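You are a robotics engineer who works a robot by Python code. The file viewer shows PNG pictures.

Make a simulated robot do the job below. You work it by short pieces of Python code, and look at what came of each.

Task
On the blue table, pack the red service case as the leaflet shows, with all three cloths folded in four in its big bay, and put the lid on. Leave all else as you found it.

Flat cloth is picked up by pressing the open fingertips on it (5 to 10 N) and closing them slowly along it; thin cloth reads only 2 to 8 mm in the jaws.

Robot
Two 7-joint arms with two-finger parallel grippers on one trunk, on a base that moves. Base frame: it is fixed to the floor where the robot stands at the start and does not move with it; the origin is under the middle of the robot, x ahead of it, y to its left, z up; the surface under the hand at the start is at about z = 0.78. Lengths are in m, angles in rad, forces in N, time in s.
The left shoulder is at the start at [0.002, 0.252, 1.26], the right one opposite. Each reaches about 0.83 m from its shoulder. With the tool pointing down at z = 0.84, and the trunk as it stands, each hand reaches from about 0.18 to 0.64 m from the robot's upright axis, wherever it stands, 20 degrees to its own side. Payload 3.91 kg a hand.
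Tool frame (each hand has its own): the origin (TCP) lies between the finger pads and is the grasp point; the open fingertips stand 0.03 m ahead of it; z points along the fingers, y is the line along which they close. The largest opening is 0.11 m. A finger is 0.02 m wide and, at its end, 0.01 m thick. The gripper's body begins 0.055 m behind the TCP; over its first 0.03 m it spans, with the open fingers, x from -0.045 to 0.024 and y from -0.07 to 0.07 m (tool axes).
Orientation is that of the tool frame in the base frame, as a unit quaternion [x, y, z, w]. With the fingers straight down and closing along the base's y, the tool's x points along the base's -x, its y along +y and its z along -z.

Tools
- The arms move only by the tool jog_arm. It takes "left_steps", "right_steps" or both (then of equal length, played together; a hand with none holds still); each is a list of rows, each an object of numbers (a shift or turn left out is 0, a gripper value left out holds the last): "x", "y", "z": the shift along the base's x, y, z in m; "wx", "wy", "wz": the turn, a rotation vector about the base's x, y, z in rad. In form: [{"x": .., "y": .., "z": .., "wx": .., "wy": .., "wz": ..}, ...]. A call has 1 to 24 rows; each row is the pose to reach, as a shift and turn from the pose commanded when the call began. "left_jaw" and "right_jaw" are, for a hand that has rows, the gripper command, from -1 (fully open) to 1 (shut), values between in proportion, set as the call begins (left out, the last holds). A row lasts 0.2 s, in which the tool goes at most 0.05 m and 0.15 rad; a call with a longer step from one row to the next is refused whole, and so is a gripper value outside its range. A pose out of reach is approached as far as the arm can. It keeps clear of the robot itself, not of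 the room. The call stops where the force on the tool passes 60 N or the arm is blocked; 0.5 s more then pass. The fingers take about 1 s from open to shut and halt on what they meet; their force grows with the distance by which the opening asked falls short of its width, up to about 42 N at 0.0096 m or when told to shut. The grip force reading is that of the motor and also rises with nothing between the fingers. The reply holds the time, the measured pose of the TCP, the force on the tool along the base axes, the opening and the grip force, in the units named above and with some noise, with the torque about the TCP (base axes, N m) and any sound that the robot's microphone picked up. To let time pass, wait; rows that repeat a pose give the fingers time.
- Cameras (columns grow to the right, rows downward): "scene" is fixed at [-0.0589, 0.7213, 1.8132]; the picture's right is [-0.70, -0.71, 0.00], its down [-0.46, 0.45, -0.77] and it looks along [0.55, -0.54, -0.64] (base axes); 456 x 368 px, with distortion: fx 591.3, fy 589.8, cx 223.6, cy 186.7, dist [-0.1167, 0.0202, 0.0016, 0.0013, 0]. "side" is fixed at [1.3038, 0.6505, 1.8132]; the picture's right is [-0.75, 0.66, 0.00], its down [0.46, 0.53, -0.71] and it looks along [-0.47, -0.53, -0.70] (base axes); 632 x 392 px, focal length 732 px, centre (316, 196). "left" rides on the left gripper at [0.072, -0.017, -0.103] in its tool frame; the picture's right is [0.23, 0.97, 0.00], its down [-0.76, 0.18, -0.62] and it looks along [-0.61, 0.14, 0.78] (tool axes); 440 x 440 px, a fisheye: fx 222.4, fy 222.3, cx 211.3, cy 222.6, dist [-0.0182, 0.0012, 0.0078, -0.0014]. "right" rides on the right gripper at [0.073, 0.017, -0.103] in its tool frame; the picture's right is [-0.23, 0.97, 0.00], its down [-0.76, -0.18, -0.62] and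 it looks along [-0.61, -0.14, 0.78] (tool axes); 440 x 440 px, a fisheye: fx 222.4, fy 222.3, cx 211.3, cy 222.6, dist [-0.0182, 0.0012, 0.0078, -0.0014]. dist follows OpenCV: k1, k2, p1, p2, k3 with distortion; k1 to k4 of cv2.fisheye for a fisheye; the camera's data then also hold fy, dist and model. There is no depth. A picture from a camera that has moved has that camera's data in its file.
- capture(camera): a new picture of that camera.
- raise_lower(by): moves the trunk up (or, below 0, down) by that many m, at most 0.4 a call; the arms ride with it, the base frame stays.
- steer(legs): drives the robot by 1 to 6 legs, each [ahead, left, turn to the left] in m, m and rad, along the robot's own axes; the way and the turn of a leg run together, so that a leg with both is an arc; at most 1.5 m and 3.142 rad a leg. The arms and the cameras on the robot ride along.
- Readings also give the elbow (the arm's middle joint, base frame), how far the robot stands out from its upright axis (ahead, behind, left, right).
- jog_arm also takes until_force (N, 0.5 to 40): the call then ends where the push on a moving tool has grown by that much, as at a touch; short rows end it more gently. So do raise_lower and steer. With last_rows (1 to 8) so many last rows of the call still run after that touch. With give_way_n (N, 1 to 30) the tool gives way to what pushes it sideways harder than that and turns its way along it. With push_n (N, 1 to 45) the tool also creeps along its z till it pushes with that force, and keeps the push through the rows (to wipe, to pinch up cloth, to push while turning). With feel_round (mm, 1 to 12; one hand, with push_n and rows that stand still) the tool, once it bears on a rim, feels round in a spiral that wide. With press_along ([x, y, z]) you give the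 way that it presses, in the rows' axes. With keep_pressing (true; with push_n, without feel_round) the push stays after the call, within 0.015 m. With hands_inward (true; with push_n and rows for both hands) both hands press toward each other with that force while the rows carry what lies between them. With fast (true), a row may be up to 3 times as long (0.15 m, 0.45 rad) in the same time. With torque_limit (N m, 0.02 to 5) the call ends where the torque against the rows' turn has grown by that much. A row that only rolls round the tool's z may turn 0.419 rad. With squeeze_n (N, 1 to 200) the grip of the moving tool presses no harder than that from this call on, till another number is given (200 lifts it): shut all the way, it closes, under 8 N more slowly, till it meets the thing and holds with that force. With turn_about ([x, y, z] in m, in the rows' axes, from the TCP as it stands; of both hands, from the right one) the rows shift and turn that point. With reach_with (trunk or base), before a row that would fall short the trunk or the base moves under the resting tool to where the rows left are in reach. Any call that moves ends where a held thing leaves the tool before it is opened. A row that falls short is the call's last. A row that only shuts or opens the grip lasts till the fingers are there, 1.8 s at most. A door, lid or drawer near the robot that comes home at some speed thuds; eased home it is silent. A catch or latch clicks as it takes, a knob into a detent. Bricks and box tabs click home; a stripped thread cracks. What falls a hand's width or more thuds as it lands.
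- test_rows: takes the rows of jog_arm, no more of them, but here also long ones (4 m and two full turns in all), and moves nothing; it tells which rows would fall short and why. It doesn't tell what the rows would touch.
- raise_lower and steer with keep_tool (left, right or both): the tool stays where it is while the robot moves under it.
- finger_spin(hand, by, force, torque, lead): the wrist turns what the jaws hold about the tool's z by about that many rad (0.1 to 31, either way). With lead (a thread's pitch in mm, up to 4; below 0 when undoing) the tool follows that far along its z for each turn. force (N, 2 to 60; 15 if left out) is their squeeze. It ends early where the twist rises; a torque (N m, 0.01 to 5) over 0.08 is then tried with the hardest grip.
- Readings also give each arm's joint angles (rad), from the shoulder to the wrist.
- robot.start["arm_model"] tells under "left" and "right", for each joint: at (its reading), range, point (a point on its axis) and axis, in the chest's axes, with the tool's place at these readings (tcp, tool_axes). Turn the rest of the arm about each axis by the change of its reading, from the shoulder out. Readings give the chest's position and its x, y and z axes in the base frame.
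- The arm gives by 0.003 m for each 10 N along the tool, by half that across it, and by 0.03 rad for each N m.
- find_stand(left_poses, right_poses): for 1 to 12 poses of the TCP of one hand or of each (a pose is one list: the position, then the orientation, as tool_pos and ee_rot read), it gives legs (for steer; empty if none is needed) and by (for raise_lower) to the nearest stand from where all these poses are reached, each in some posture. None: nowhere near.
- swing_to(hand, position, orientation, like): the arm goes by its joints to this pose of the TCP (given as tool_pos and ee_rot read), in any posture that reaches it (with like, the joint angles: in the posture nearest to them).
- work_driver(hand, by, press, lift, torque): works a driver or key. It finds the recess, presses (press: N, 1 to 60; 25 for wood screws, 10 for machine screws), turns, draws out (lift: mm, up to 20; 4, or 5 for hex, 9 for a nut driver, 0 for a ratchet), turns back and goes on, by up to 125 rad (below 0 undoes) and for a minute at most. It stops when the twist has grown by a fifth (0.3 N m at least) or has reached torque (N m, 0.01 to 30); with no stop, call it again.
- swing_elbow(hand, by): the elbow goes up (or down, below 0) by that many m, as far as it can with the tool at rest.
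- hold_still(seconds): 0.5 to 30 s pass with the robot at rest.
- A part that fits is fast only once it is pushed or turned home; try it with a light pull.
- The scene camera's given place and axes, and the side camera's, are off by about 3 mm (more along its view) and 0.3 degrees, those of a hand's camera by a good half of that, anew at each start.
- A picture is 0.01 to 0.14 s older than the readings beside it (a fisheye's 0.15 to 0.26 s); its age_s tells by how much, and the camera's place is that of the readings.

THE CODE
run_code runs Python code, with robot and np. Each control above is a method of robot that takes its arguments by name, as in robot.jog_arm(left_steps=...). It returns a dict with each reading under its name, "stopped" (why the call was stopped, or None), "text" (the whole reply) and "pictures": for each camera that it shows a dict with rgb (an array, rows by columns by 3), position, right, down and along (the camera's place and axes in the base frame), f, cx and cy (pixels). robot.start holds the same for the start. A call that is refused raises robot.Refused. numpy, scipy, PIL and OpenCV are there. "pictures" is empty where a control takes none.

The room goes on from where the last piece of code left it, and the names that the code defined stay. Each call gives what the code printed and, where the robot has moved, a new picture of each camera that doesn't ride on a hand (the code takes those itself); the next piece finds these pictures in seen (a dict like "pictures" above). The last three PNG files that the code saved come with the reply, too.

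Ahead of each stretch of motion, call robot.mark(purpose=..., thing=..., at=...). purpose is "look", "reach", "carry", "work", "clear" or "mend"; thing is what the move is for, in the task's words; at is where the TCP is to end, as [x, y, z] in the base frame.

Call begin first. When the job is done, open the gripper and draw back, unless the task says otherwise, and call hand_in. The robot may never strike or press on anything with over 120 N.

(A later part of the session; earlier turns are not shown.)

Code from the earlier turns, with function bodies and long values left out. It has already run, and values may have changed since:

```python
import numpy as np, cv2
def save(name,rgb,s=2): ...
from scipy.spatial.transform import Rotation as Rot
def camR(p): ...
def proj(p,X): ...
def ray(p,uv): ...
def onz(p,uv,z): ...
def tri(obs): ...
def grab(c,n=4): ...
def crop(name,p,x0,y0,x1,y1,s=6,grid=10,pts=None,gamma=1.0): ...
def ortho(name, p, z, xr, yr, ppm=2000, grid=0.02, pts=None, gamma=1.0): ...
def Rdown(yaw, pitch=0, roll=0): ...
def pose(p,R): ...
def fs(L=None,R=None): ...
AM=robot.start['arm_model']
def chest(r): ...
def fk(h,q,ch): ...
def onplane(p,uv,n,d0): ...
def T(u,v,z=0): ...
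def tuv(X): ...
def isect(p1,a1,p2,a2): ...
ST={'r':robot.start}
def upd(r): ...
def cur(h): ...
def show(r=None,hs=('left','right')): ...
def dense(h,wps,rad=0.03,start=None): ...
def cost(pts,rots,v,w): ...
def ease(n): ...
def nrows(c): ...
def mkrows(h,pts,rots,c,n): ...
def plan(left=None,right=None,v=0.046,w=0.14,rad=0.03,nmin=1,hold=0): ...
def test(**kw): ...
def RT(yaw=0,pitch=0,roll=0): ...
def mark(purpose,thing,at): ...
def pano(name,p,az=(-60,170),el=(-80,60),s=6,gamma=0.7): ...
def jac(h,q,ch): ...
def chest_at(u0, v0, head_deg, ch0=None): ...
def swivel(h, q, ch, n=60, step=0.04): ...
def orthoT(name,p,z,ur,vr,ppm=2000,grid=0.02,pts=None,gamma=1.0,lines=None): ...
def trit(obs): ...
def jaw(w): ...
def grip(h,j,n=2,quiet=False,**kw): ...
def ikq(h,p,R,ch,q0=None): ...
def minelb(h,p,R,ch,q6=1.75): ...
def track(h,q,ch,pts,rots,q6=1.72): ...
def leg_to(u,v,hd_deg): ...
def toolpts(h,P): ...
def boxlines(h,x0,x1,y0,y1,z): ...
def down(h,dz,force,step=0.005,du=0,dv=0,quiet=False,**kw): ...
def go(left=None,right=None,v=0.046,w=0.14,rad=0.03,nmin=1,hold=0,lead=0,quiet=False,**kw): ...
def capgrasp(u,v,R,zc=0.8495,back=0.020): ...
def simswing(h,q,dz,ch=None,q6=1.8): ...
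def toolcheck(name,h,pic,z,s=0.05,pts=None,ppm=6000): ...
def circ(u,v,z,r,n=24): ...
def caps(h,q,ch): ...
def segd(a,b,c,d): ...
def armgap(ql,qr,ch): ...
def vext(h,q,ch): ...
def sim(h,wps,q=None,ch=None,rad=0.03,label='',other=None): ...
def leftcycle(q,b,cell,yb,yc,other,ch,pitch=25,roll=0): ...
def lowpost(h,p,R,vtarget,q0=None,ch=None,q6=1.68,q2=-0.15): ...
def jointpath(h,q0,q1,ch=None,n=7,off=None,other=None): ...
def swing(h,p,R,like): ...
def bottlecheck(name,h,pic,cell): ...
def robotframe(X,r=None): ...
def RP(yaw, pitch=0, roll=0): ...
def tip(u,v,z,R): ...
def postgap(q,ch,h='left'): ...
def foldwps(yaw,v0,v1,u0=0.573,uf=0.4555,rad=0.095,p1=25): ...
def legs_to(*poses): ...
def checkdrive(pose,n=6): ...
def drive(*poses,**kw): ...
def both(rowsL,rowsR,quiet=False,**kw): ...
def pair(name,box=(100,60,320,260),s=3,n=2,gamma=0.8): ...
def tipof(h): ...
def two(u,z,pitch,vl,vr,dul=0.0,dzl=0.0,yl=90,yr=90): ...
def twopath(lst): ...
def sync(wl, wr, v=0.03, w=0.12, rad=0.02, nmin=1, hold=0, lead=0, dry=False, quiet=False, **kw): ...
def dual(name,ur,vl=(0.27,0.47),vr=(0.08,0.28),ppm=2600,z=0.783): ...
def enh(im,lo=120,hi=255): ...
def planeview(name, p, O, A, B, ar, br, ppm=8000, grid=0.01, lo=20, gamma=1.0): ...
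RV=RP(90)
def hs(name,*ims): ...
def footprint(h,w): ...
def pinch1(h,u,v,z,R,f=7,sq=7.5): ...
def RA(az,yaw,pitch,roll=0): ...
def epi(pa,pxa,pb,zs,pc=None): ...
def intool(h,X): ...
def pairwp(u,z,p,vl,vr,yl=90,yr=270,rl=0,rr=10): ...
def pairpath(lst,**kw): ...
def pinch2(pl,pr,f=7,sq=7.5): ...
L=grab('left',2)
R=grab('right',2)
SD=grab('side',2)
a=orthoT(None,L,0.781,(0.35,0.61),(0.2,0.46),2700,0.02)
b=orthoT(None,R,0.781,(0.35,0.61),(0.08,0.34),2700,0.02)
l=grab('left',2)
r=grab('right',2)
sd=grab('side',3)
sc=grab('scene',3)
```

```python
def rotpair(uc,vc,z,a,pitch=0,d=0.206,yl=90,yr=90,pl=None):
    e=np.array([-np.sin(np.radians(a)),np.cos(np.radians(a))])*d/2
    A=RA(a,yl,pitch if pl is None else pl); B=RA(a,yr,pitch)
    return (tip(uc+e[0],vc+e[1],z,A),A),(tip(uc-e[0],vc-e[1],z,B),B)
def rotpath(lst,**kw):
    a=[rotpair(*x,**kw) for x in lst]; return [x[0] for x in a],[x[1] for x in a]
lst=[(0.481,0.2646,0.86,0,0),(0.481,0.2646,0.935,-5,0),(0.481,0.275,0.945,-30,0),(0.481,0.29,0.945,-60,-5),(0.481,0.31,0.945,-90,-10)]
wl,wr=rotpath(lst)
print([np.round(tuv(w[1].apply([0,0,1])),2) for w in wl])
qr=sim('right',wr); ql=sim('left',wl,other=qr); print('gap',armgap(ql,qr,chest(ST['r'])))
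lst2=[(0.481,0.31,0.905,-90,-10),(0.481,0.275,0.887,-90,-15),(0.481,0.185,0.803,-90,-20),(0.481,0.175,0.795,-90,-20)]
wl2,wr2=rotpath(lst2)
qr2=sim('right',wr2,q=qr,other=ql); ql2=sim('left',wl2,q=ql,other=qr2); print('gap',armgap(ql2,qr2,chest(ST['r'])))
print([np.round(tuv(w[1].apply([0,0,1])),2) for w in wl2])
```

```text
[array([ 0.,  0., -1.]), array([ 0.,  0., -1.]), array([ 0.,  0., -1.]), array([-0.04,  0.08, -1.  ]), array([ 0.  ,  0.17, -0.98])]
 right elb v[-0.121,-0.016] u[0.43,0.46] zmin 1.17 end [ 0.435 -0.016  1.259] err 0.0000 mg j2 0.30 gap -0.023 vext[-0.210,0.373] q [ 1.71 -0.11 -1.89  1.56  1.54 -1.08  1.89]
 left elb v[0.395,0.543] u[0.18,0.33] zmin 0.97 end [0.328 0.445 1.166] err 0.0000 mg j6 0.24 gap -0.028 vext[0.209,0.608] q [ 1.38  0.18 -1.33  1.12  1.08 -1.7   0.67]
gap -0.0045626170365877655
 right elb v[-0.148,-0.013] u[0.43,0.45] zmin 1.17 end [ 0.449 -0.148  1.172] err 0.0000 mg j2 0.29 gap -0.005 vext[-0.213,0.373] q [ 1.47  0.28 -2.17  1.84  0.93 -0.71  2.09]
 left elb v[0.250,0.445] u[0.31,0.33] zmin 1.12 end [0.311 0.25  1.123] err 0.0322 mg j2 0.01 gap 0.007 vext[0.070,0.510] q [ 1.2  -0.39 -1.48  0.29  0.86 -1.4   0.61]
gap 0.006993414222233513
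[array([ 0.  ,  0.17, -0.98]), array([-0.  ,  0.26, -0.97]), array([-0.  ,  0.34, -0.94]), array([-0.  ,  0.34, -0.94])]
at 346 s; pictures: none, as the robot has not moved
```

```python
def rows_for(h,wps):
    p0,R0=cur(h); out=[]
    for p,R in wps:
        d=np.array(p)-p0; w=(R*R0.inv()).as_rotvec()
        out.append(dict(x=float(d[0]),y=float(d[1]),z=float(d[2]),wx=float(w[0]),wy=float(w[1]),wz=float(w[2])))
    return out
def longtest(wl=None,wr=None):
    kw={}
    if wl: kw['left_steps']=rows_for('left',wl)
    if wr: kw['right_steps']=rows_for('right',wr)
    t=robot.test_rows(**kw)['text']; print('TEST:',t); return t
def sim2(wl,wr,ql=None,qr=None,ch=None,rad=0.02,label=''):
    r=ST['r']; ch=ch or chest(r); Q={}; E={}; err={}
    for h,w,q in(('left',wl,ql),('right',wr,qr)):
        q=r[h+'_joint angles'] if q is None else q
        tcp,Rt,P,_=fk(h,q,ch); pts,rots=dense(h,w,rad,start=(tcp,Rot.from_matrix(Rt)))
        idx=list(range(0,len(pts),2))+[len(pts)-1]
        o=track(h,q,ch,pts[idx],rots[idx]); Q[h]=np.array([x[0] for x in o]); E[h]=tuv(np.array([x[1] for x in o])); err[h]=max(x[2] for x in o)
    n=min(len(Q['left']),len(Q['right'])); S=list(range(0,n,4))+[n-1]; best=(9,None)
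    for i in S:
        CL=caps('left',Q['left'][i],ch); CR=caps('right',Q['right'][i],ch)
        for a_,(a,b,r1) in enumerate(CL):
            for b_,(c,d,r2) in enumerate(CR):
                g=segd(a,b,c,d)-r1-r2
                if g<best[0]: best=(g,(a_,b_,round(i/n,2)))
    print(label,'gap %.3f'%best[0],best[1])
    for h in Q:
        lim=np.array(AM[h]['range']); mg=np.minimum(Q[h]-lim[:,0],lim[:,1]-Q[h]).min(0)
        print('   ',h,'elb v[%.3f,%.3f]'%(E[h][:,1].min(),E[h][:,1].max()),'end',np.round(E[h][-1],3),'err %.4f'%err[h],'mg j%d %.2f'%(mg.argmin()+1,mg.min()),'q',np.round(Q[h][-1],2), 'post %.3f'%min(postgap(Q[h][i],ch) for i in S) if h=='left' else '')
    return Q['left'][-1],Q['right'][-1]
def laypath(uc,vc,a,pitch=(5,12,20,20),sg=1):
    # final fold line centre (uc,vc); free edges lie along sg*n, n = forward turned by a
    n=np.array([np.cos(np.radians(a)),np.sin(np.radians(a))])*sg
    out=[]
    for s,z,p in zip((0.135,0.10,0.012,0.0),(0.905,0.887,0.803,0.795),pitch):
        out.append((uc+n[0]*s,vc+n[1]*s,z,a,p*sg))
    return out
for a,sg,(uc,vc) in [(-90,-1,(0.47,0.18)),(-75,-1,(0.49,0.19)),(-60,-1,(0.51,0.2)),(-90,1,(0.47,0.29)),(-75,1,(0.46,0.29)),(-60,1,(0.44,0.30)),(-45,1,(0.43,0.31))]:
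    L_=laypath(uc,vc,a,sg=sg); s=L_[0]
    lst=[(0.481,0.2646,0.86,0,0),(0.481,0.2646,0.93,-5,0),((0.481+s[0])/2,(0.2646+s[1])/2,0.94,a/2,0),(s[0],s[1],0.935,a,s[4])]+L_
    wl,wr=rotpath(lst); sim2(wl,wr,label=str((a,sg))); longtest(wl,wr)
```

```text
(-90, -1) gap -0.008 (1, 1, 0.61)
    left elb v[0.248,0.541] end [0.308 0.248 1.119] err 0.0304 mg j2 0.00 q [ 1.17 -0.4  -1.35  0.32  0.71 -1.46  0.65] post 0.014
    right elb v[-0.140,0.011] end [ 0.449 -0.14   1.171] err 0.0000 mg j2 0.21 q [ 1.47  0.26 -2.17  1.85  0.9  -0.72  2.14] 
TEST: left hand would fall short: row 7, 8 (row 7: the arm would meet the robot's body; short by 0.021 m and 0.017 rad; the last pose is in reach with the trunk moved by -0.1 m; with reach_with the robot looks for a place from which the rows are in reach)
(-75, -1) gap 0.007 (1, 1, 0.85)
    left elb v[0.266,0.542] end [0.319 0.266 1.129] err 0.0369 mg j2 0.05 q [ 1.24 -0.35 -1.53  0.23  1.   -1.43  0.75] post 0.014
    right elb v[-0.162,-0.005] end [ 0.449 -0.162  1.174] err 0.0000 mg j2 0.26 q [ 1.47  0.33 -2.14  1.78  1.18 -0.66  1.57] 
TEST: left hand would fall short: row 7, 8 (row 7: the arm is stretched; short by 0.031 m and 0.035 rad; the last pose is in reach with the trunk moved by -0.1 m; with reach_with the robot looks for a place from which the rows are in reach)
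(-60, -1) gap 0.031 (4, 2, 0.87)
    left elb v[0.271,0.544] end [0.326 0.296 1.131] err 0.0700 mg j2 0.06 q [ 1.26 -0.26 -1.51  0.29  1.07 -1.49  0.94] post 0.014
    right elb v[-0.177,-0.029] end [ 0.446 -0.177  1.167] err 0.0000 mg j2 0.34 q [ 1.44  0.37 -2.06  1.65  1.48 -0.73  0.96] 
TEST: left hand would fall short: row 7, 8 (row 7: the arm is stretched; short by 0.038 m and 0.035 rad; the last pose is in reach with the trunk moved by -0.15 m; with reach_with the robot looks for a place from which the rows are in reach)
(-90, 1) gap -0.041 (1, 1, 0.93)
    left elb v[0.370,0.541] end [0.286 0.448 1.081] err 0.0000 mg j6 0.24 q [ 1.08  0.21 -1.15  0.85  1.29 -1.26  0.27] post 0.014
    right elb v[-0.137,0.063] end [0.33  0.059 1.091] err 0.1212 mg j2 -0.00 q [ 1.09 -0.4  -1.65  0.84  1.03 -1.68  1.54] 
TEST: right hand would fall short: row 7, 8 (row 7: the arm would meet the robot's body; short by 0.037 m and 0.035 rad; no clear posture reaches the last pose from here; it does with the base 0.071 m ahead and 0.071 to the left; it does with the tool turned by [0.524, 0.087, 0.0] rad about the base axes; with reach_with the robot looks for a place from which the rows are in reach)
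(-75, 1) gap 0.003 (1, 1, 1.0)
    left elb v[0.378,0.541] end [0.256 0.49  1.068] err 0.0000 mg j6 0.24 q [ 1.01  0.36 -1.13  1.08  1.23 -1.2   0.61] post 0.014
    right elb v[-0.145,0.062] end [0.361 0.062 1.142] err 0.0000 mg j2 0.00 q [ 1.33 -0.4  -2.07  1.03  1.42 -1.46  1.5 ] 
TEST: right hand would fall short: row 7, 8 (row 7: the arm would meet the robot's body; short by 0.011 m and 0.017 rad; the last pose is in reach with the trunk moved by -0.1 m; with reach_with the robot looks for a place from which the rows are in reach)
(-60, 1) gap 0.042 (4, 2, 0.47)
    left elb v[0.395,0.541] end [0.213 0.536 1.061] err 0.0000 mg j6 0.24 q [ 0.92  0.53 -1.11  1.34  1.14 -1.14  0.95] post 0.007
    right elb v[-0.143,0.060] end [0.373 0.06  1.168] err 0.0000 mg j2 0.01 q [ 1.43 -0.39 -2.19  1.22  1.44 -1.35  1.42] 
TEST: every row is in reach
(-45, 1) gap 0.047 (4, 2, 0.45)
    left elb v[0.395,0.567] end [0.176 0.567 1.06 ] err 0.0000 mg j6 0.24 q [ 0.84  0.66 -1.09  1.51  1.04 -1.1   1.28] post -0.023
    right elb v[-0.137,0.049] end [0.385 0.049 1.175] err 0.0000 mg j2 0.05 q [ 1.47 -0.35 -2.21  1.35  1.34 -1.31  1.28] 
TEST: every row is in reach
at 346 s; pictures: scene, side
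```

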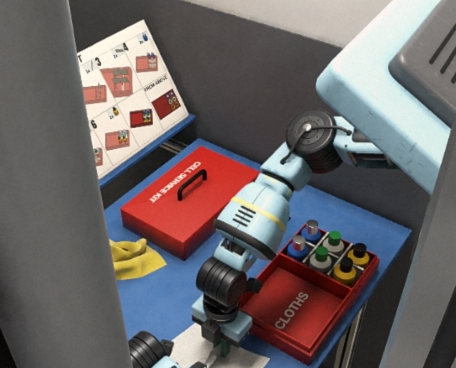

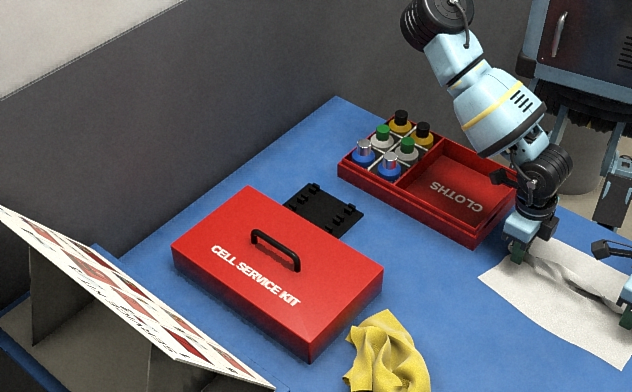

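```python
def second(S,a,d=0.10,tl=10,tr=10,z=0.785,pitch=0):
    az=a+90; e=np.array([-np.sin(np.radians(az)),np.cos(np.radians(az))])*d/2
    A=RA(az,-90,pitch,-tl); B=RA(az,90,pitch,tr)
    return (tip(S[0]+e[0],S[1]+e[1],z,A),A),(tip(S[0]-e[0],S[1]-e[1],z,B),B)
for a,sg,(uc,vc) in [(-60,1,(0.44,0.29)),(-60,1,(0.43,0.28)),(-70,1,(0.45,0.28)),(-50,1,(0.42,0.29))]:
    L_=laypath(uc,vc,a,sg=sg,pitch=(15,15,18,18)); s=L_[0]
    lst=[(0.481,0.2646,0.85,0,10),(0.485,0.26,0.925,-5,20),((0.481+s[0])/2,(0.2646+s[1])/2,0.935,a/2,18),(s[0],s[1],0.93,a,s[4])]+L_
    wl,wr=rotpath(lst); ql,qr=sim2(wl,wr,label=str((a,sg,uc,vc))); longtest(wl,wr)
    n=np.array([np.cos(np.radians(a)),np.sin(np.radians(a))]); S=np.array([uc,vc])+n*0.05
    up=rotpair(uc,vc,0.85,a,10); p1=second(S,a,z=0.84,d=0.13); p2=second(S,a)
    print('  zdirs',np.round(tuv(p2[0][1].apply([0,0,1])),2),np.round(tuv(p2[1][1].apply([0,0,1])),2),'xdirs',np.round(tuv(p2[0][1].apply([1,0,0])),2),np.round(tuv(p2[1][1].apply([1,0,0])),2))
    sim2([up[0],p1[0],p2[0]],[up[1],p1[1],p2[1]],ql,qr,label='   second'); longtest(wl+[up[0],p1[0],p2[0]],wr+[up[1],p1[1],p2[1]])
```

```text
(-60, 1, 0.44, 0.29) gap 0.031 (1, 1, 1.0)
    left elb v[0.395,0.496] end [0.2   0.491 1.016] err 0.0000 mg j6 0.24 q [ 0.74  0.38 -0.76  1.33  0.87 -1.37  0.86] post 0.008
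    right elb v[-0.103,0.037] end [0.386 0.037 1.155] err 0.0000 mg j2 0.10 q [ 1.39 -0.31 -2.11  1.3   1.34 -1.39  1.43] 
TEST: every row is in reach
  zdirs [ 0.09 -0.15 -0.98] [-0.09  0.15 -0.98] xdirs [-0.49  0.85 -0.17] [ 0.49 -0.85 -0.17]
   second gap 0.004 (3, 2, 0.55)
    left elb v[0.491,0.543] end [0.191 0.526 1.033] err 0.0000 mg j6 0.43 q [ 0.8   0.51 -1.17  1.66  0.87 -1.37 -0.26] post -0.006
    right elb v[-0.108,0.037] end [ 0.439 -0.088  1.156] err 0.0000 mg j2 0.10 q [ 1.41  0.11 -1.99  1.22  1.58 -0.93 -0.75] 
TEST: every row is in reach
(-60, 1, 0.43, 0.28) gap 0.036 (1, 1, 1.0)
    left elb v[0.395,0.496] end [0.194 0.492 1.012] err 0.0000 mg j6 0.24 q [ 0.72  0.38 -0.77  1.39  0.86 -1.37  0.9 ] post 0.008
    right elb v[-0.110,0.031] end [0.39  0.031 1.155] err 0.0000 mg j2 0.12 q [ 1.39 -0.29 -2.11  1.37  1.32 -1.39  1.48] 
TEST: every row is in reach
  zdirs [ 0.09 -0.15 -0.98] [-0.09  0.15 -0.98] xdirs [-0.49  0.85 -0.17] [ 0.49 -0.85 -0.17]
   second gap 0.004 (3, 2, 0.55)
    left elb v[0.492,0.543] end [0.189 0.526 1.032] err 0.0000 mg j6 0.42 q [ 0.8   0.51 -1.19  1.7   0.85 -1.37 -0.22] post -0.007
    right elb v[-0.117,0.031] end [ 0.442 -0.098  1.161] err 0.0000 mg j2 0.12 q [ 1.43  0.14 -2.03  1.3   1.56 -0.9  -0.7 ] 
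TEST: every row is in reach
(-70, 1, 0.45, 0.28) gap 0.004 (1, 1, 1.0)
    left elb v[0.386,0.496] end [0.229 0.469 1.027] err 0.0000 mg j6 0.24 q [ 0.82  0.29 -0.8   1.19  0.91 -1.37  0.68] post 0.008
    right elb v[-0.102,0.042] end [0.381 0.042 1.151] err 0.0000 mg j2 0.08 q [ 1.37 -0.32 -2.09  1.22  1.39 -1.4   1.53] 
TEST: every row is in reach
  zdirs [ 0.06 -0.16 -0.98] [-0.06  0.16 -0.98] xdirs [-0.34  0.93 -0.17] [ 0.34 -0.93 -0.17]
   second gap 0.004 (3, 2, 0.55)
    left elb v[0.469,0.534] end [0.205 0.516 1.037] err 0.0000 mg j6 0.44 q [ 0.84  0.47 -1.19  1.6   0.91 -1.36 -0.45] post 0.006
    right elb v[-0.127,0.042] end [ 0.444 -0.107  1.164] err 0.0000 mg j2 0.08 q [ 1.43  0.17 -2.03  1.34  1.51 -0.87 -0.49] 
TEST: every row is in reach
(-50, 1, 0.42, 0.29) gap 0.046 (4, 2, 0.45)
    left elb v[0.395,0.510] end [0.164 0.51  1.005] err 0.0000 mg j6 0.24 q [ 0.63  0.46 -0.72  1.52  0.81 -1.37  1.08] post -0.005
    right elb v[-0.108,0.027] end [0.395 0.027 1.159] err 0.0000 mg j2 0.13 q [ 1.41 -0.27 -2.14  1.44  1.27 -1.37  1.38] 
TEST: every row is in reach
  zdirs [ 0.11 -0.13 -0.98] [-0.11  0.13 -0.98] xdirs [-0.63  0.75 -0.17] [ 0.63 -0.75 -0.17]
   second gap 0.004 (3, 2, 0.55)
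    left elb v[0.510,0.550] end [0.175 0.534 1.028] err 0.0000 mg j6 0.41 q [ 0.76  0.55 -1.16  1.76  0.8  -1.38 -0.03] post -0.018
    right elb v[-0.096,0.027] end [ 0.435 -0.074  1.153] err 0.0000 mg j2 0.13 q [ 1.4   0.06 -1.99  1.17  1.61 -0.96 -0.95] 
TEST: every row is in reach
at 346 s; pictures: scene, side
```

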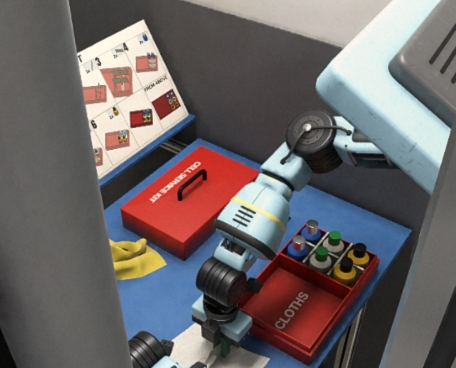

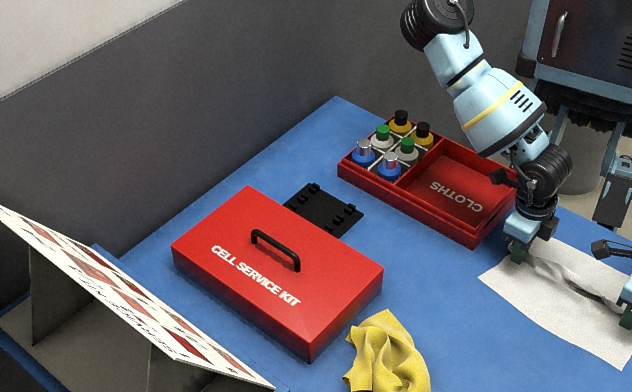

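```python
a1=-65; F1=(0.455,0.302)
L1=laypath(*F1,a1,sg=1,pitch=(15,15,18,18)); s=L1[0]
lst=[(0.481,0.2646,0.84,0,12),(0.487,0.26,0.925,-5,24),((0.487+s[0])/2,(0.26+s[1])/2,0.94,a1/2,22),(s[0],s[1],0.935,a1,16)]
wl,wr=rotpath(lst); wl2,wr2=rotpath(L1)
sim2(wl+wl2,wr+wr2); t=longtest(wl+wl2,wr+wr2)
if t.startswith('every'):
    mark('work','white cloth: lift by its middle to fold it in half',wl[-1][0])
    both([{},{}],[{},{}],left_jaw=1.0,right_jaw=1.0,squeeze_n=15)
    sync(wl,wr,v=0.025,w=0.11)
    import time; time.sleep(2)
    l=grab('left',2); r=grab('right',2); sd=grab('side',3); sc=grab('scene',3)
    hs('a.png',crop(None,l,0,0,440,440,1.6,40),crop(None,r,0,0,440,440,1.6,40))
    crop('b.png',sd,380,130,632,392,4,20)
    crop('c.png',sc,80,200,300,368,4,20)
```

```text
gap 0.001 (1, 1, 1.0)
    left elb v[0.389,0.466] end [0.217 0.466 1.015] err 0.0000 mg j6 0.24 q [ 0.76  0.28 -0.64  1.2   0.81 -1.42  0.67] post 0.018
    right elb v[-0.096,0.050] end [0.374 0.05  1.148] err 0.0000 mg j2 0.05 q [ 1.36 -0.35 -2.08  1.15  1.37 -1.41  1.41] 
TEST: every row is in reach
t 346.7 stopped: None | base [0.0579, 0.1132, 0.367] chest [0.0393, 0.1049, 1.2628] trunk [-0.515, 0.0]
  left uvz [0.4833 0.3684 0.8112] zdir [-0.    -0.003 -1.   ] yaw 90.0 F [-1.2 -0.3  6.8] w 0.0115 gf 13.7 elb [0.178 0.388 0.967] q [ 0.53  0.04 -0.29  1.4   0.16 -1.78  1.65]
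  right uvz [0.4791 0.161  0.8113] zdir [ 0.004  0.008 -1.   ] yaw 89.8 F [-0.2  1.1  5.8] w 0.0022 gf 41.9 elb [ 0.447 -0.094  1.174] q [ 1.47  0.13 -2.1   1.38  1.44 -0.98 -0.01]
  >> left joints allow a turn about the tool's z of: [5.236, -1.222]
  >> right joints allow a turn about the tool's z of: [3.142, -2.967]
  >> stops so far: 2
19 rows every row is in reach
t 351.0 stopped: None | base [0.0579, 0.1132, 0.367] chest [0.0401, 0.1053, 1.2626] trunk [-0.515, 0.0]
  left uvz [0.6014 0.2307 0.9606] zdir [ 0.121 -0.251 -0.96 ] yaw 24.8 F [ 0.2 -0.2 -0.2] w 0.0028 gf 17.3 elb [0.293 0.365 1.063] q [ 0.97 -0.07 -0.52  1.14  0.56 -1.72  0.82]
  right uvz [0.4154 0.1425 0.9604] zdir [ 0.115 -0.25  -0.961] yaw 25.0 F [-0.4 -0.2 -0.1] w 0.0025 gf 17.4 elb [ 0.457 -0.091  1.254] q [ 1.7   0.13 -1.94  1.81  1.47 -1.48  1.47]
  >> left joints allow a turn about the tool's z of: [4.014, -1.571]
  >> right joints allow a turn about the tool's z of: [1.571, -4.363]
  >> stops so far: 2
at 352 s; pictures: scene, side, a.png, b.png, c.png
```

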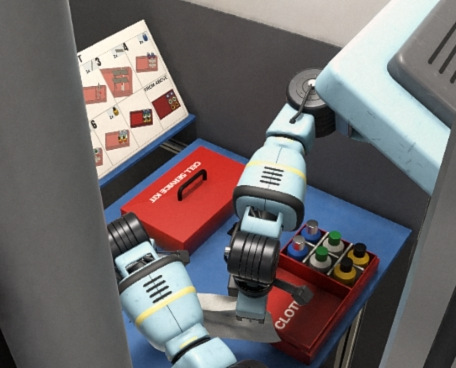

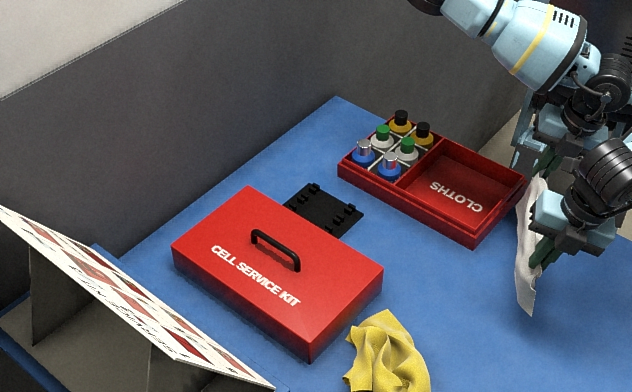

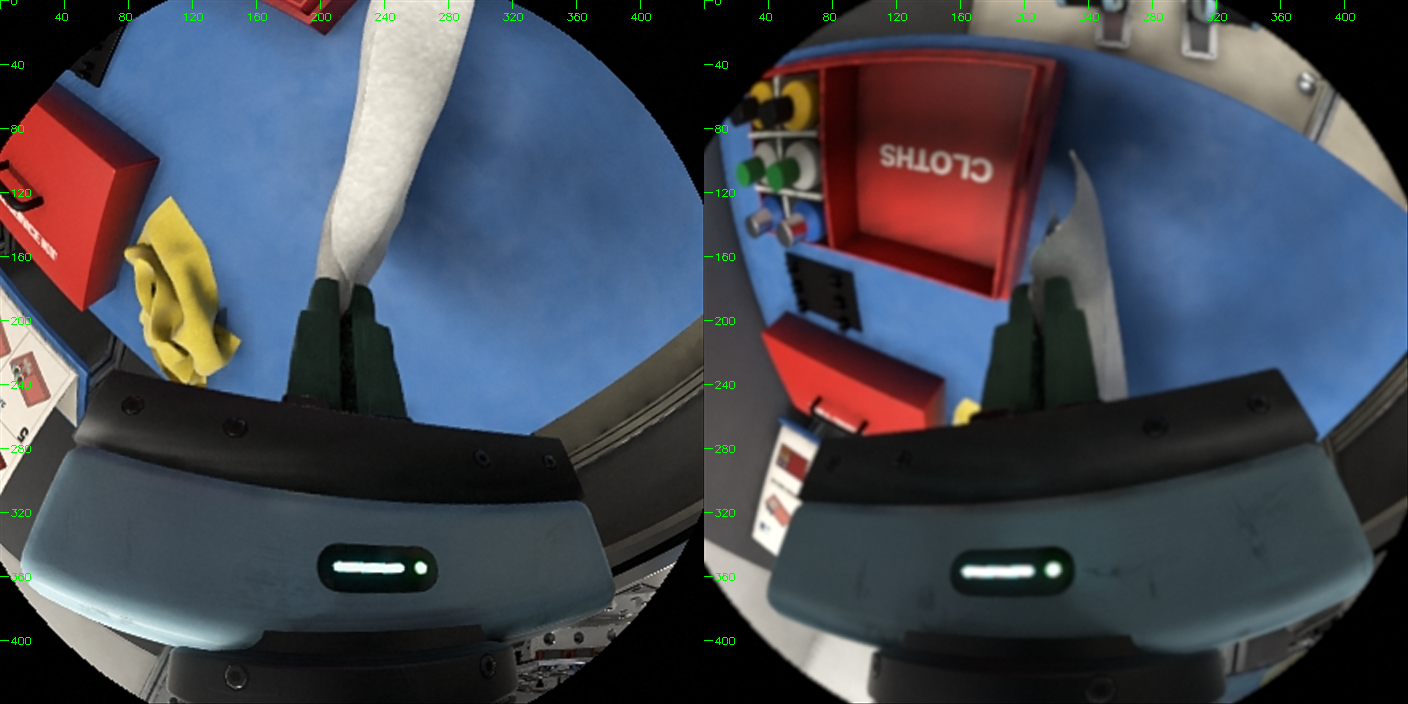

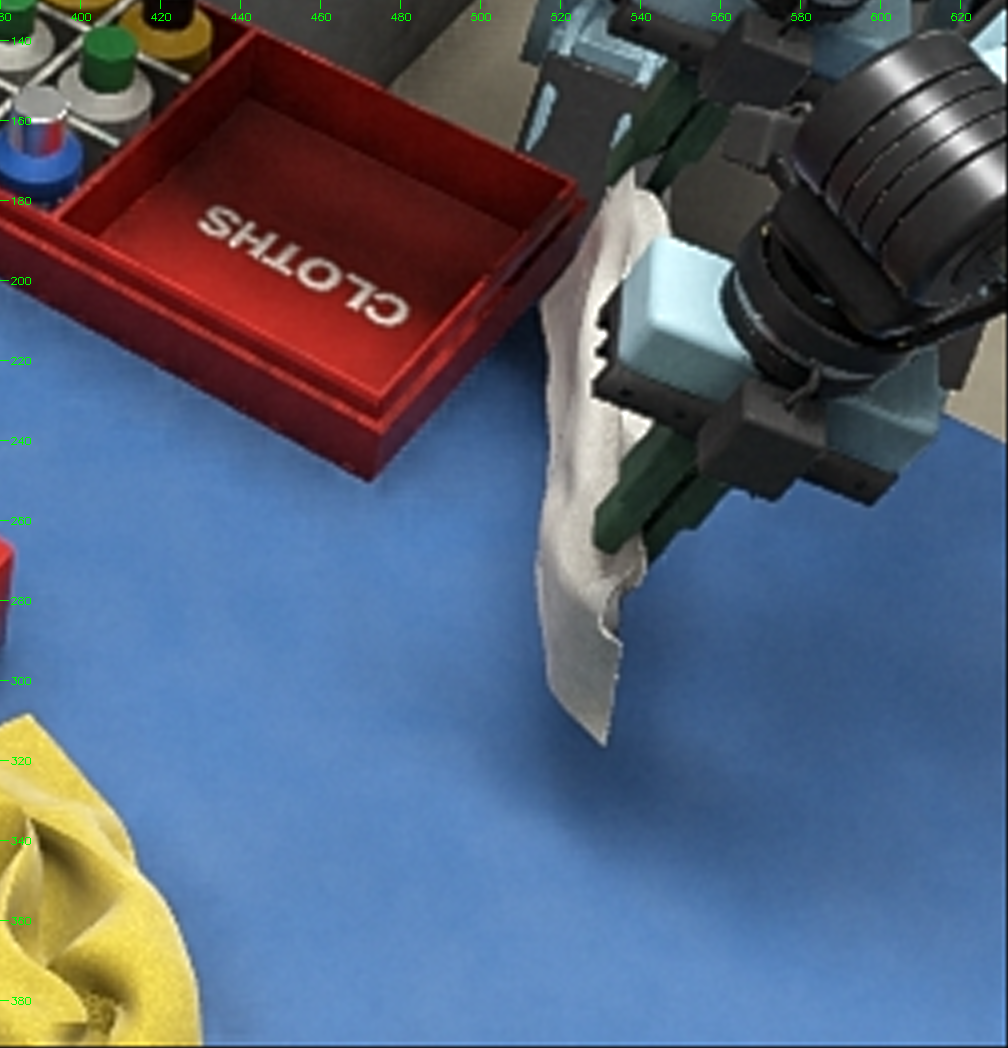

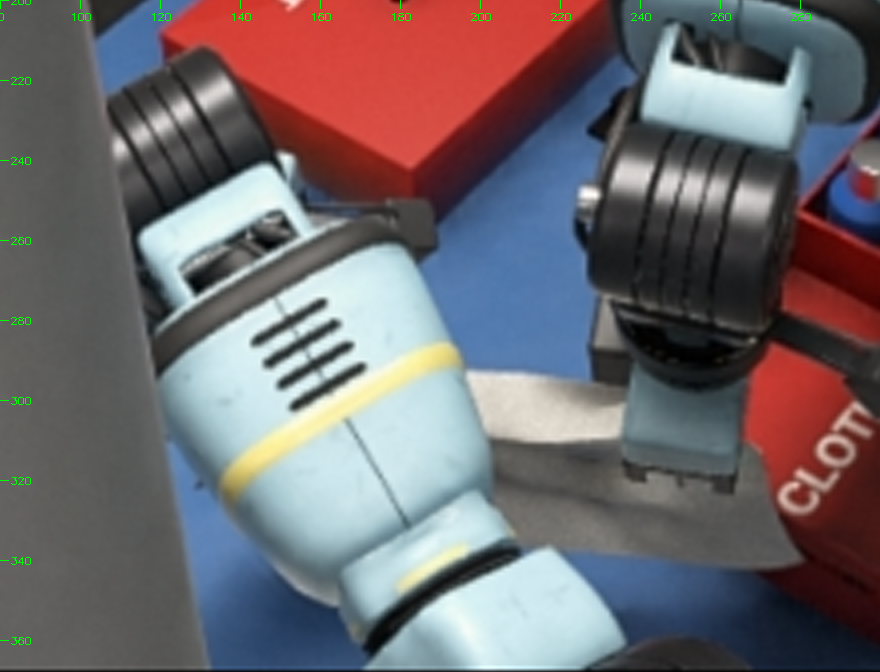

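```python
l=grab('left',4); r=grab('right',4); sd=grab('side',6); sc=grab('scene',6)
hs('a.png',crop(None,r,170,70,290,210,6,10,gamma=0.7),crop(None,l,170,0,310,210,4,10))
crop('b.png',sd,495,160,575,330,6,10)
crop('c.png',sc,150,270,300,368,6,10,gamma=0.8)
print(trit([(r,(231,94)),(sc,(281,340))]))
epi(sd,(531,316),sc,[0.80,0.82,0.84,0.86],l)
```

```text
(array([0.3609, 0.1281, 0.8965]), [array([-0., -0.]), array([-0.,  0.])])
    [0.591 0.247 0.8  ] [150. 351.] [262. 147.]
    [0.607 0.25  0.82 ] [142. 343.] [254. 163.]
    [0.623 0.254 0.84 ] [134. 334.] [245. 181.]
    [0.639 0.258 0.86 ] [126. 325.] [234. 200.]
at 352 s; pictures: a.png, b.png, c.png
```

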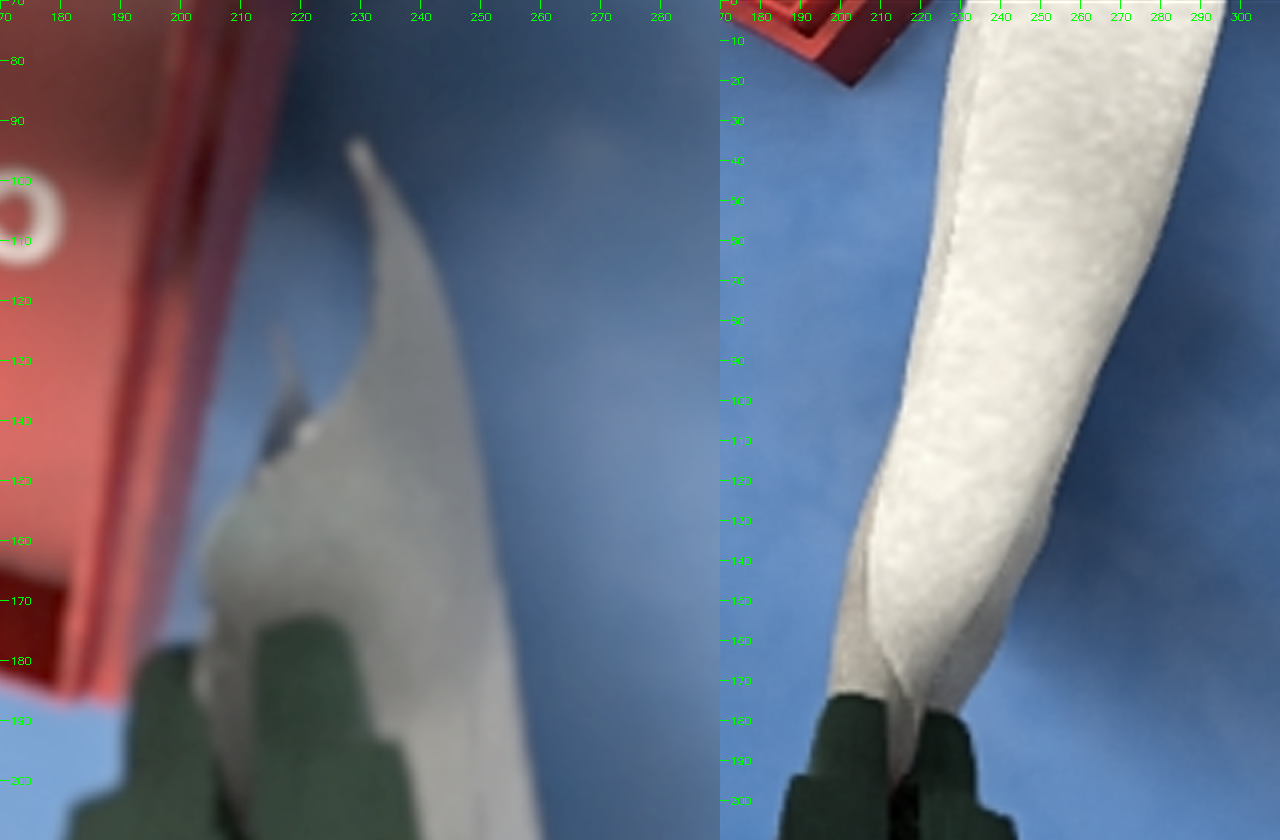

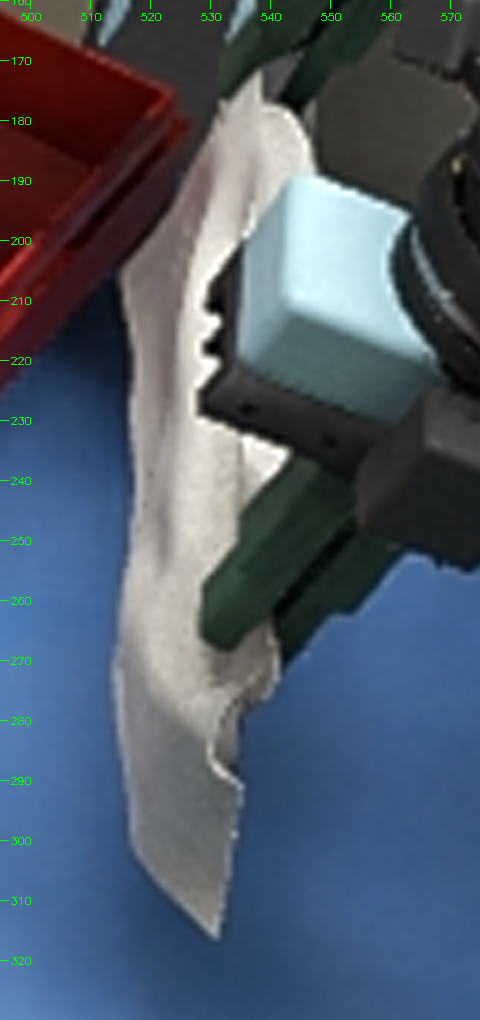

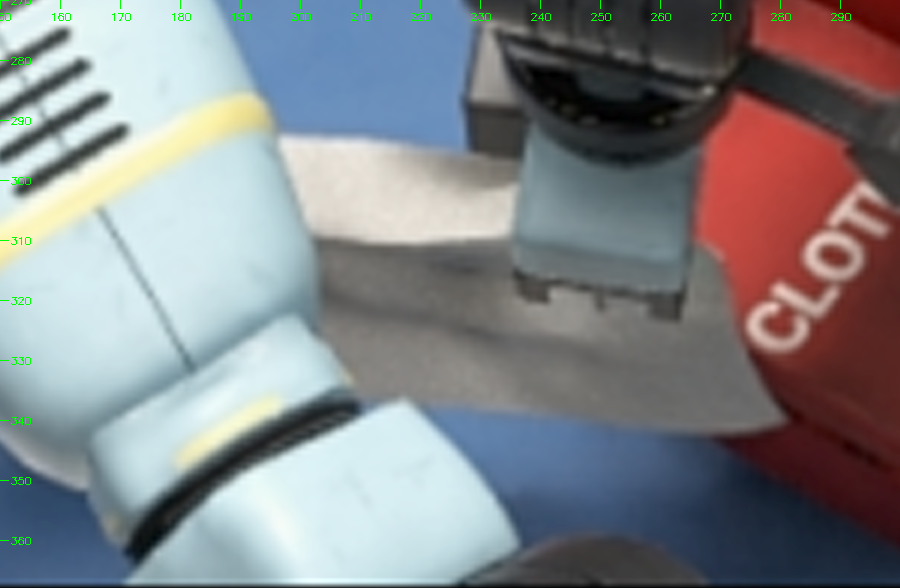

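```python
tr=tipof('right'); tl=tipof('left'); print(tr,tl)
e1=np.array([0.906,0.423,0]); n1=np.array([0.423,-0.906,0])
for nm,t0,sg in(('R',tr,-1),('L',tl,1)):
    for dz in (0,0.04,0.08,0.10,0.12):
        X=T(*(t0+sg*0.036*e1-np.array([0,0,dz]))); print(nm,dz,'scene',np.round(proj(sc,X)[0]),'side',np.round(proj(sd,X)[0]),'rcam',np.round(proj(r,X)[0]),'lcam',np.round(proj(l,X)[0]))
epi(r,(229,94),sc,[0.80,0.82,0.84,0.86,0.88,0.9],sd)
print()
epi(r,(216,124),sc,[0.80,0.82,0.84,0.86,0.88,0.9],sd)
```

```text
[0.4188 0.135  0.9316] [0.605  0.2232 0.9318]
R 0 scene [273. 319.] side [537. 163.] rcam [198. 137.] lcam [ 298. -121.]
R 0.04 scene [272. 332.] side [532. 179.] rcam [214. 121.] lcam [296. -86.]
R 0.08 scene [271. 345.] side [528. 195.] rcam [225. 110.] lcam [294. -60.]
R 0.1 scene [270. 351.] side [526. 202.] rcam [230. 106.] lcam [294. -49.]
R 0.12 scene [270. 356.] side [523. 210.] rcam [233. 103.] lcam [293. -40.]
L 0 scene [129. 296.] side [530. 281.] rcam [249. 331.] lcam [200. 226.]
L 0.04 scene [131. 309.] side [524. 297.] rcam [254. 308.] lcam [213. 201.]
L 0.08 scene [133. 322.] side [519. 312.] rcam [257. 287.] lcam [223. 184.]
L 0.1 scene [134. 328.] side [517. 320.] rcam [259. 278.] lcam [227. 177.]
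L 0.12 scene [135. 334.] side [515. 327.] rcam [261. 269.] lcam [231. 171.]
    [0.38  0.111 0.8  ] [274. 358.] [520. 210.]
    [0.376 0.114 0.82 ] [276. 355.] [524. 203.]
    [0.372 0.118 0.84 ] [277. 351.] [529. 195.]
    [0.368 0.121 0.86 ] [279. 347.] [534. 187.]
    [0.364 0.124 0.88 ] [280. 343.] [539. 179.]
    [0.361 0.127 0.9  ] [281. 339.] [543. 171.]

    [0.421 0.104 0.8  ] [259. 346.] [506. 220.]
    [0.414 0.108 0.82 ] [262. 343.] [512. 212.]
    [0.407 0.112 0.84 ] [264. 340.] [517. 203.]
    [0.4   0.116 0.86 ] [266. 337.] [523. 195.]
    [0.393 0.119 0.88 ] [269. 334.] [529. 186.]
    [0.386 0.123 0.9  ] [271. 331.] [535. 177.]
at 352 s; pictures: none, as the robot has not moved
```

```python
n2=np.array([np.cos(np.radians(a1)),np.sin(np.radians(a1))])
L1=[(F1[0]+n2[0]*s,F1[1]+n2[1]*s,z,a1,p) for s,z,p in((0.132,0.892,16),(0.097,0.868,17),(0.022,0.803,20),(0.0,0.794,20))]
wl,wr=rotpath(L1); sim2(wl,wr)
mark('work','white cloth: lay it down folded in half',wl[-1][0])
if sync(wl,wr,v=0.018,w=0.1) is not None:
    l=grab('left',2); r=grab('right',2); sd=grab('side',3); sc=grab('scene',3)
    hs('a.png',crop(None,l,0,0,440,440,1.6,40),crop(None,r,0,0,440,440,1.6,40))
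    crop('b.png',sd,430,180,632,392,4,20)
```

```text
gap -0.018 (1, 1, 0.99)
    left elb v[0.365,0.438] end [0.209 0.438 0.997] err 0.0000 mg j6 0.29 q [ 0.68  0.19 -0.42  1.21  0.67 -1.49  0.55] post 0.052
    right elb v[-0.091,0.056] end [0.368 0.056 1.145] err 0.0000 mg j2 0.02 q [ 1.34 -0.38 -2.09  1.12  1.37 -1.44  1.4 ] 
13 rows right hand would fall short: row 12, 13 (row 12: the arm would meet the robot's body; short by 0.008 m and 0.0 rad; the last pose is in reach with the trunk moved by -0.15 m; with reach_with the robot looks for a place from which the rows are in reach)
at 352 s; pictures: scene, side
```

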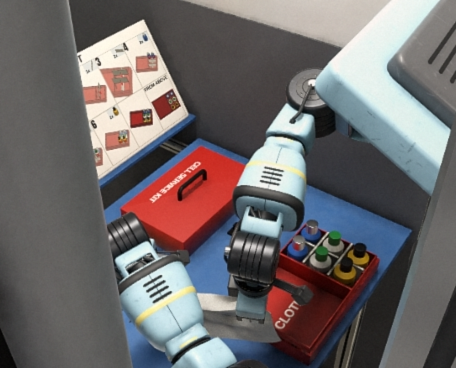

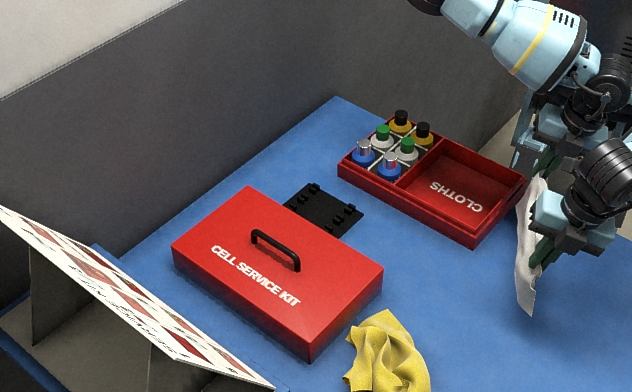

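```python
a1=-60; F1=(0.447,0.288); n2=np.array([np.cos(np.radians(a1)),np.sin(np.radians(a1))])
L1=[(F1[0]+n2[0]*s,F1[1]+n2[1]*s,z,a1,p) for s,z,p in((0.125,0.892,16),(0.092,0.868,17),(0.02,0.803,19),(0.0,0.794,19))]
print(np.round(L1,3))
wl,wr=rotpath(L1); sim2(wl,wr)
mark('work','white cloth: lay it down folded in half',wl[-1][0])
if sync(wl,wr,v=0.018,w=0.1) is not None:
    l=grab('left',2); r=grab('right',2); sd=grab('side',3); sc=grab('scene',3)
    hs('a.png',crop(None,l,0,0,440,440,1.6,40),crop(None,r,0,0,440,440,1.6,40))
    crop('b.png',sd,430,180,632,392,4,20)
```

```text
[[  0.51    0.18    0.892 -60.     16.   ]
 [  0.493   0.208   0.868 -60.     17.   ]
 [  0.457   0.271   0.803 -60.     19.   ]
 [  0.447   0.288   0.794 -60.     19.   ]]
 gap 0.003 (1, 1, 0.99)
    left elb v[0.365,0.436] end [0.194 0.436 0.986] err 0.0000 mg j6 0.29 q [ 0.63  0.19 -0.43  1.31  0.62 -1.5   0.68] post 0.049
    right elb v[-0.091,0.035] end [0.387 0.035 1.15 ] err 0.0000 mg j2 0.10 q [ 1.37 -0.3  -2.1   1.28  1.32 -1.41  1.41] 
13 rows every row is in reach
t 354.7 stopped: None | base [0.0579, 0.1132, 0.367] chest [0.0398, 0.1052, 1.2629] trunk [-0.515, 0.0]
  left uvz [0.5319 0.3483 0.8225] zdir [ 0.166 -0.276 -0.947] yaw 30.1 F [ 0.1 -0.3  0. ] w 0.0028 gf 16.7 elb [0.194 0.435 0.987] q [ 0.63  0.18 -0.42  1.31  0.61 -1.5   0.68]
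  right uvz [0.3525 0.245  0.8225] zdir [ 0.158 -0.282 -0.946] yaw 29.9 F [-0.6 -0.2 -0.2] w 0.0025 gf 17.4 elb [0.385 0.026 1.135] q [ 1.32 -0.27 -2.02  1.28  1.24 -1.47  1.4 ]
  >> left joints allow a turn about the tool's z of: [4.014, -1.745]
  >> right joints allow a turn about the tool's z of: [1.92, -1.571]
  >> stops so far: 2
at 355 s; pictures: scene, side, a.png, b.png
```

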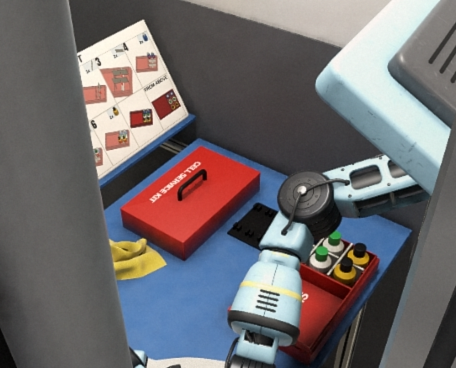

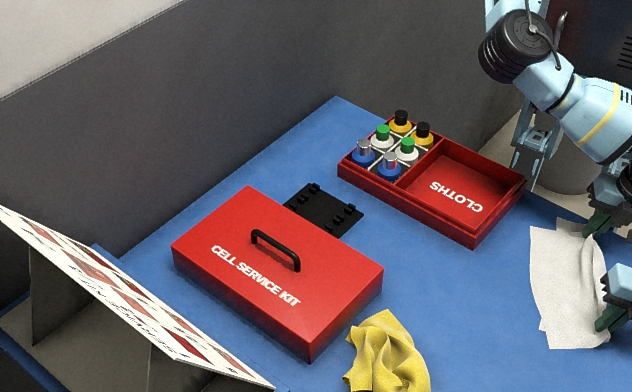

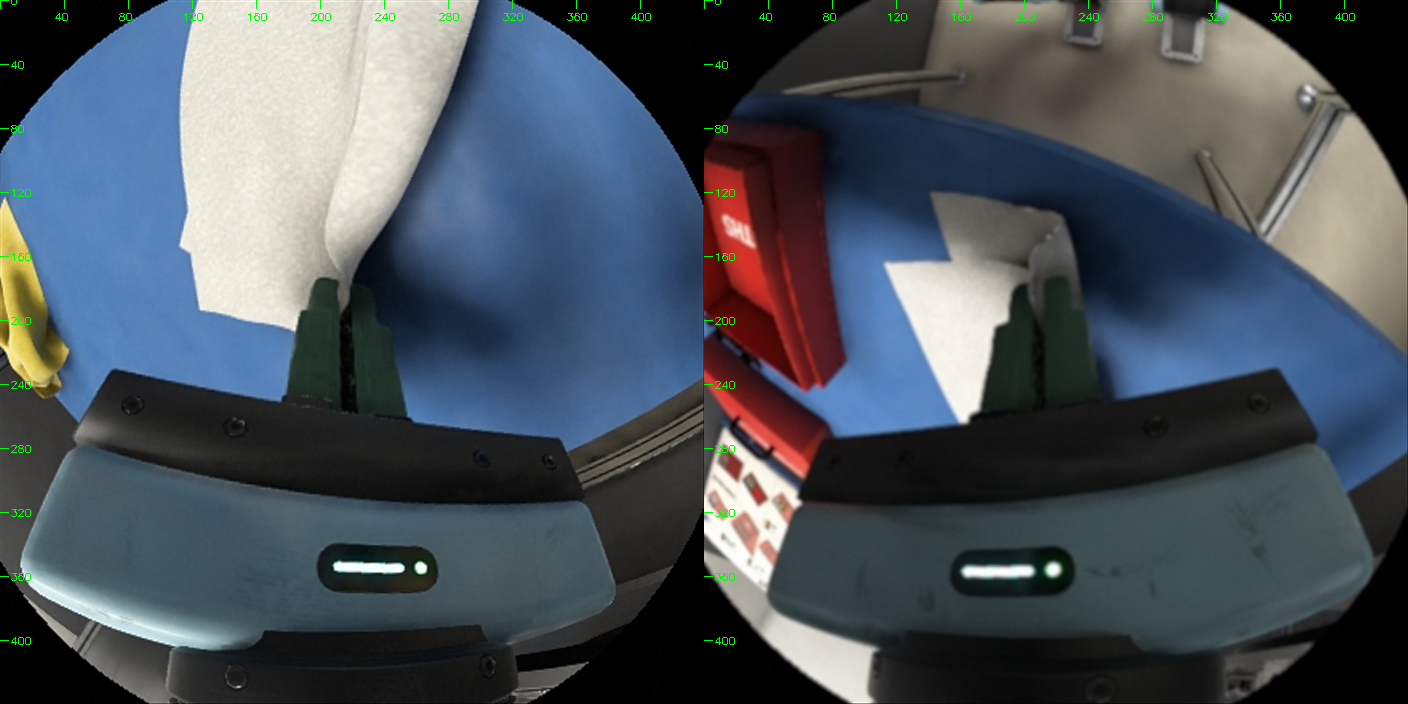

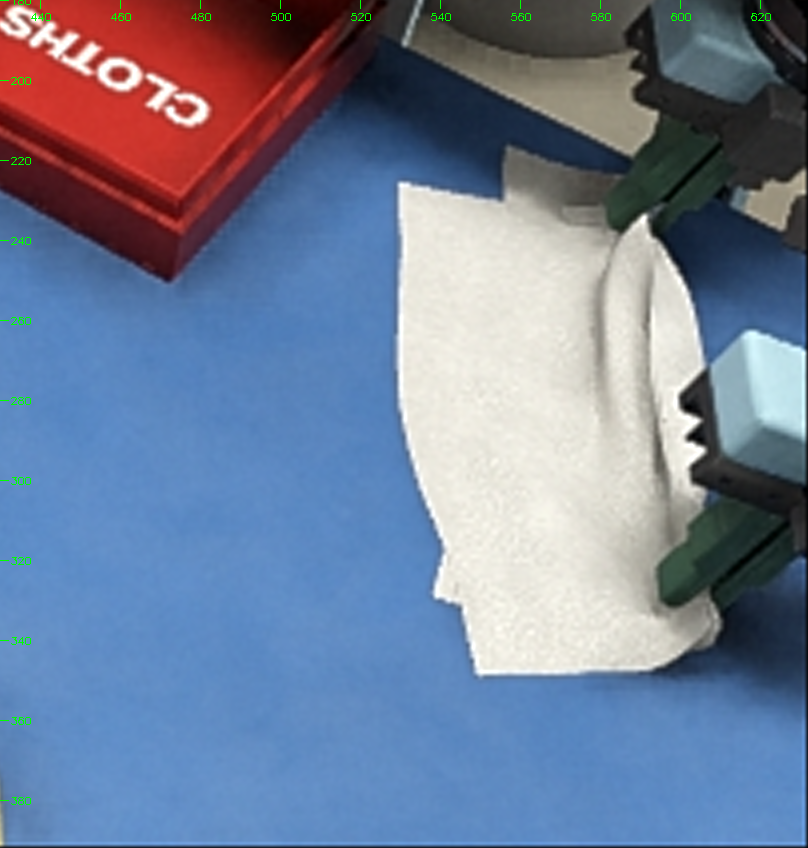

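```python
l=grab('left',3); r=grab('right',3); sd=grab('side',5)
for nm,px,pr_ in(('top near',(530,226),(r,(113,164))),('bottom near',(556.5,217),(r,(141,119))),('top far',(549,348.5),(l,(125,193))),('bottom far',(538.5,329),(l,(112,153)))):
    print(nm,np.round(tuv(onz(sd,[px],0.783)[0]),3),np.round(tuv(onz(pr_[0],[pr_[1]],0.783)[0]),3))
print(tipof('left'),tipof('right'))
hs('a.png',orthoT(None,sd,0.784,(0.28,0.66),(0.1,0.4),2000,0.02),orthoT(None,l,0.784,(0.28,0.66),(0.1,0.4),2000,0.02))
orthoT('b.png',r,0.784,(0.28,0.5),(0.08,0.34),3000,0.02);
```

```text
top near [0.388 0.141 0.783] [0.384 0.144 0.783]
bottom near [0.334 0.17  0.783] [0.332 0.17  0.783]
top far [0.618 0.298 0.783] [0.614 0.292 0.783]
bottom far [0.594 0.266 0.783] [0.59  0.26  0.783]
[0.5368 0.34   0.7941] [0.3572 0.2366 0.7941]
at 355 s; pictures: a.png, b.png
```

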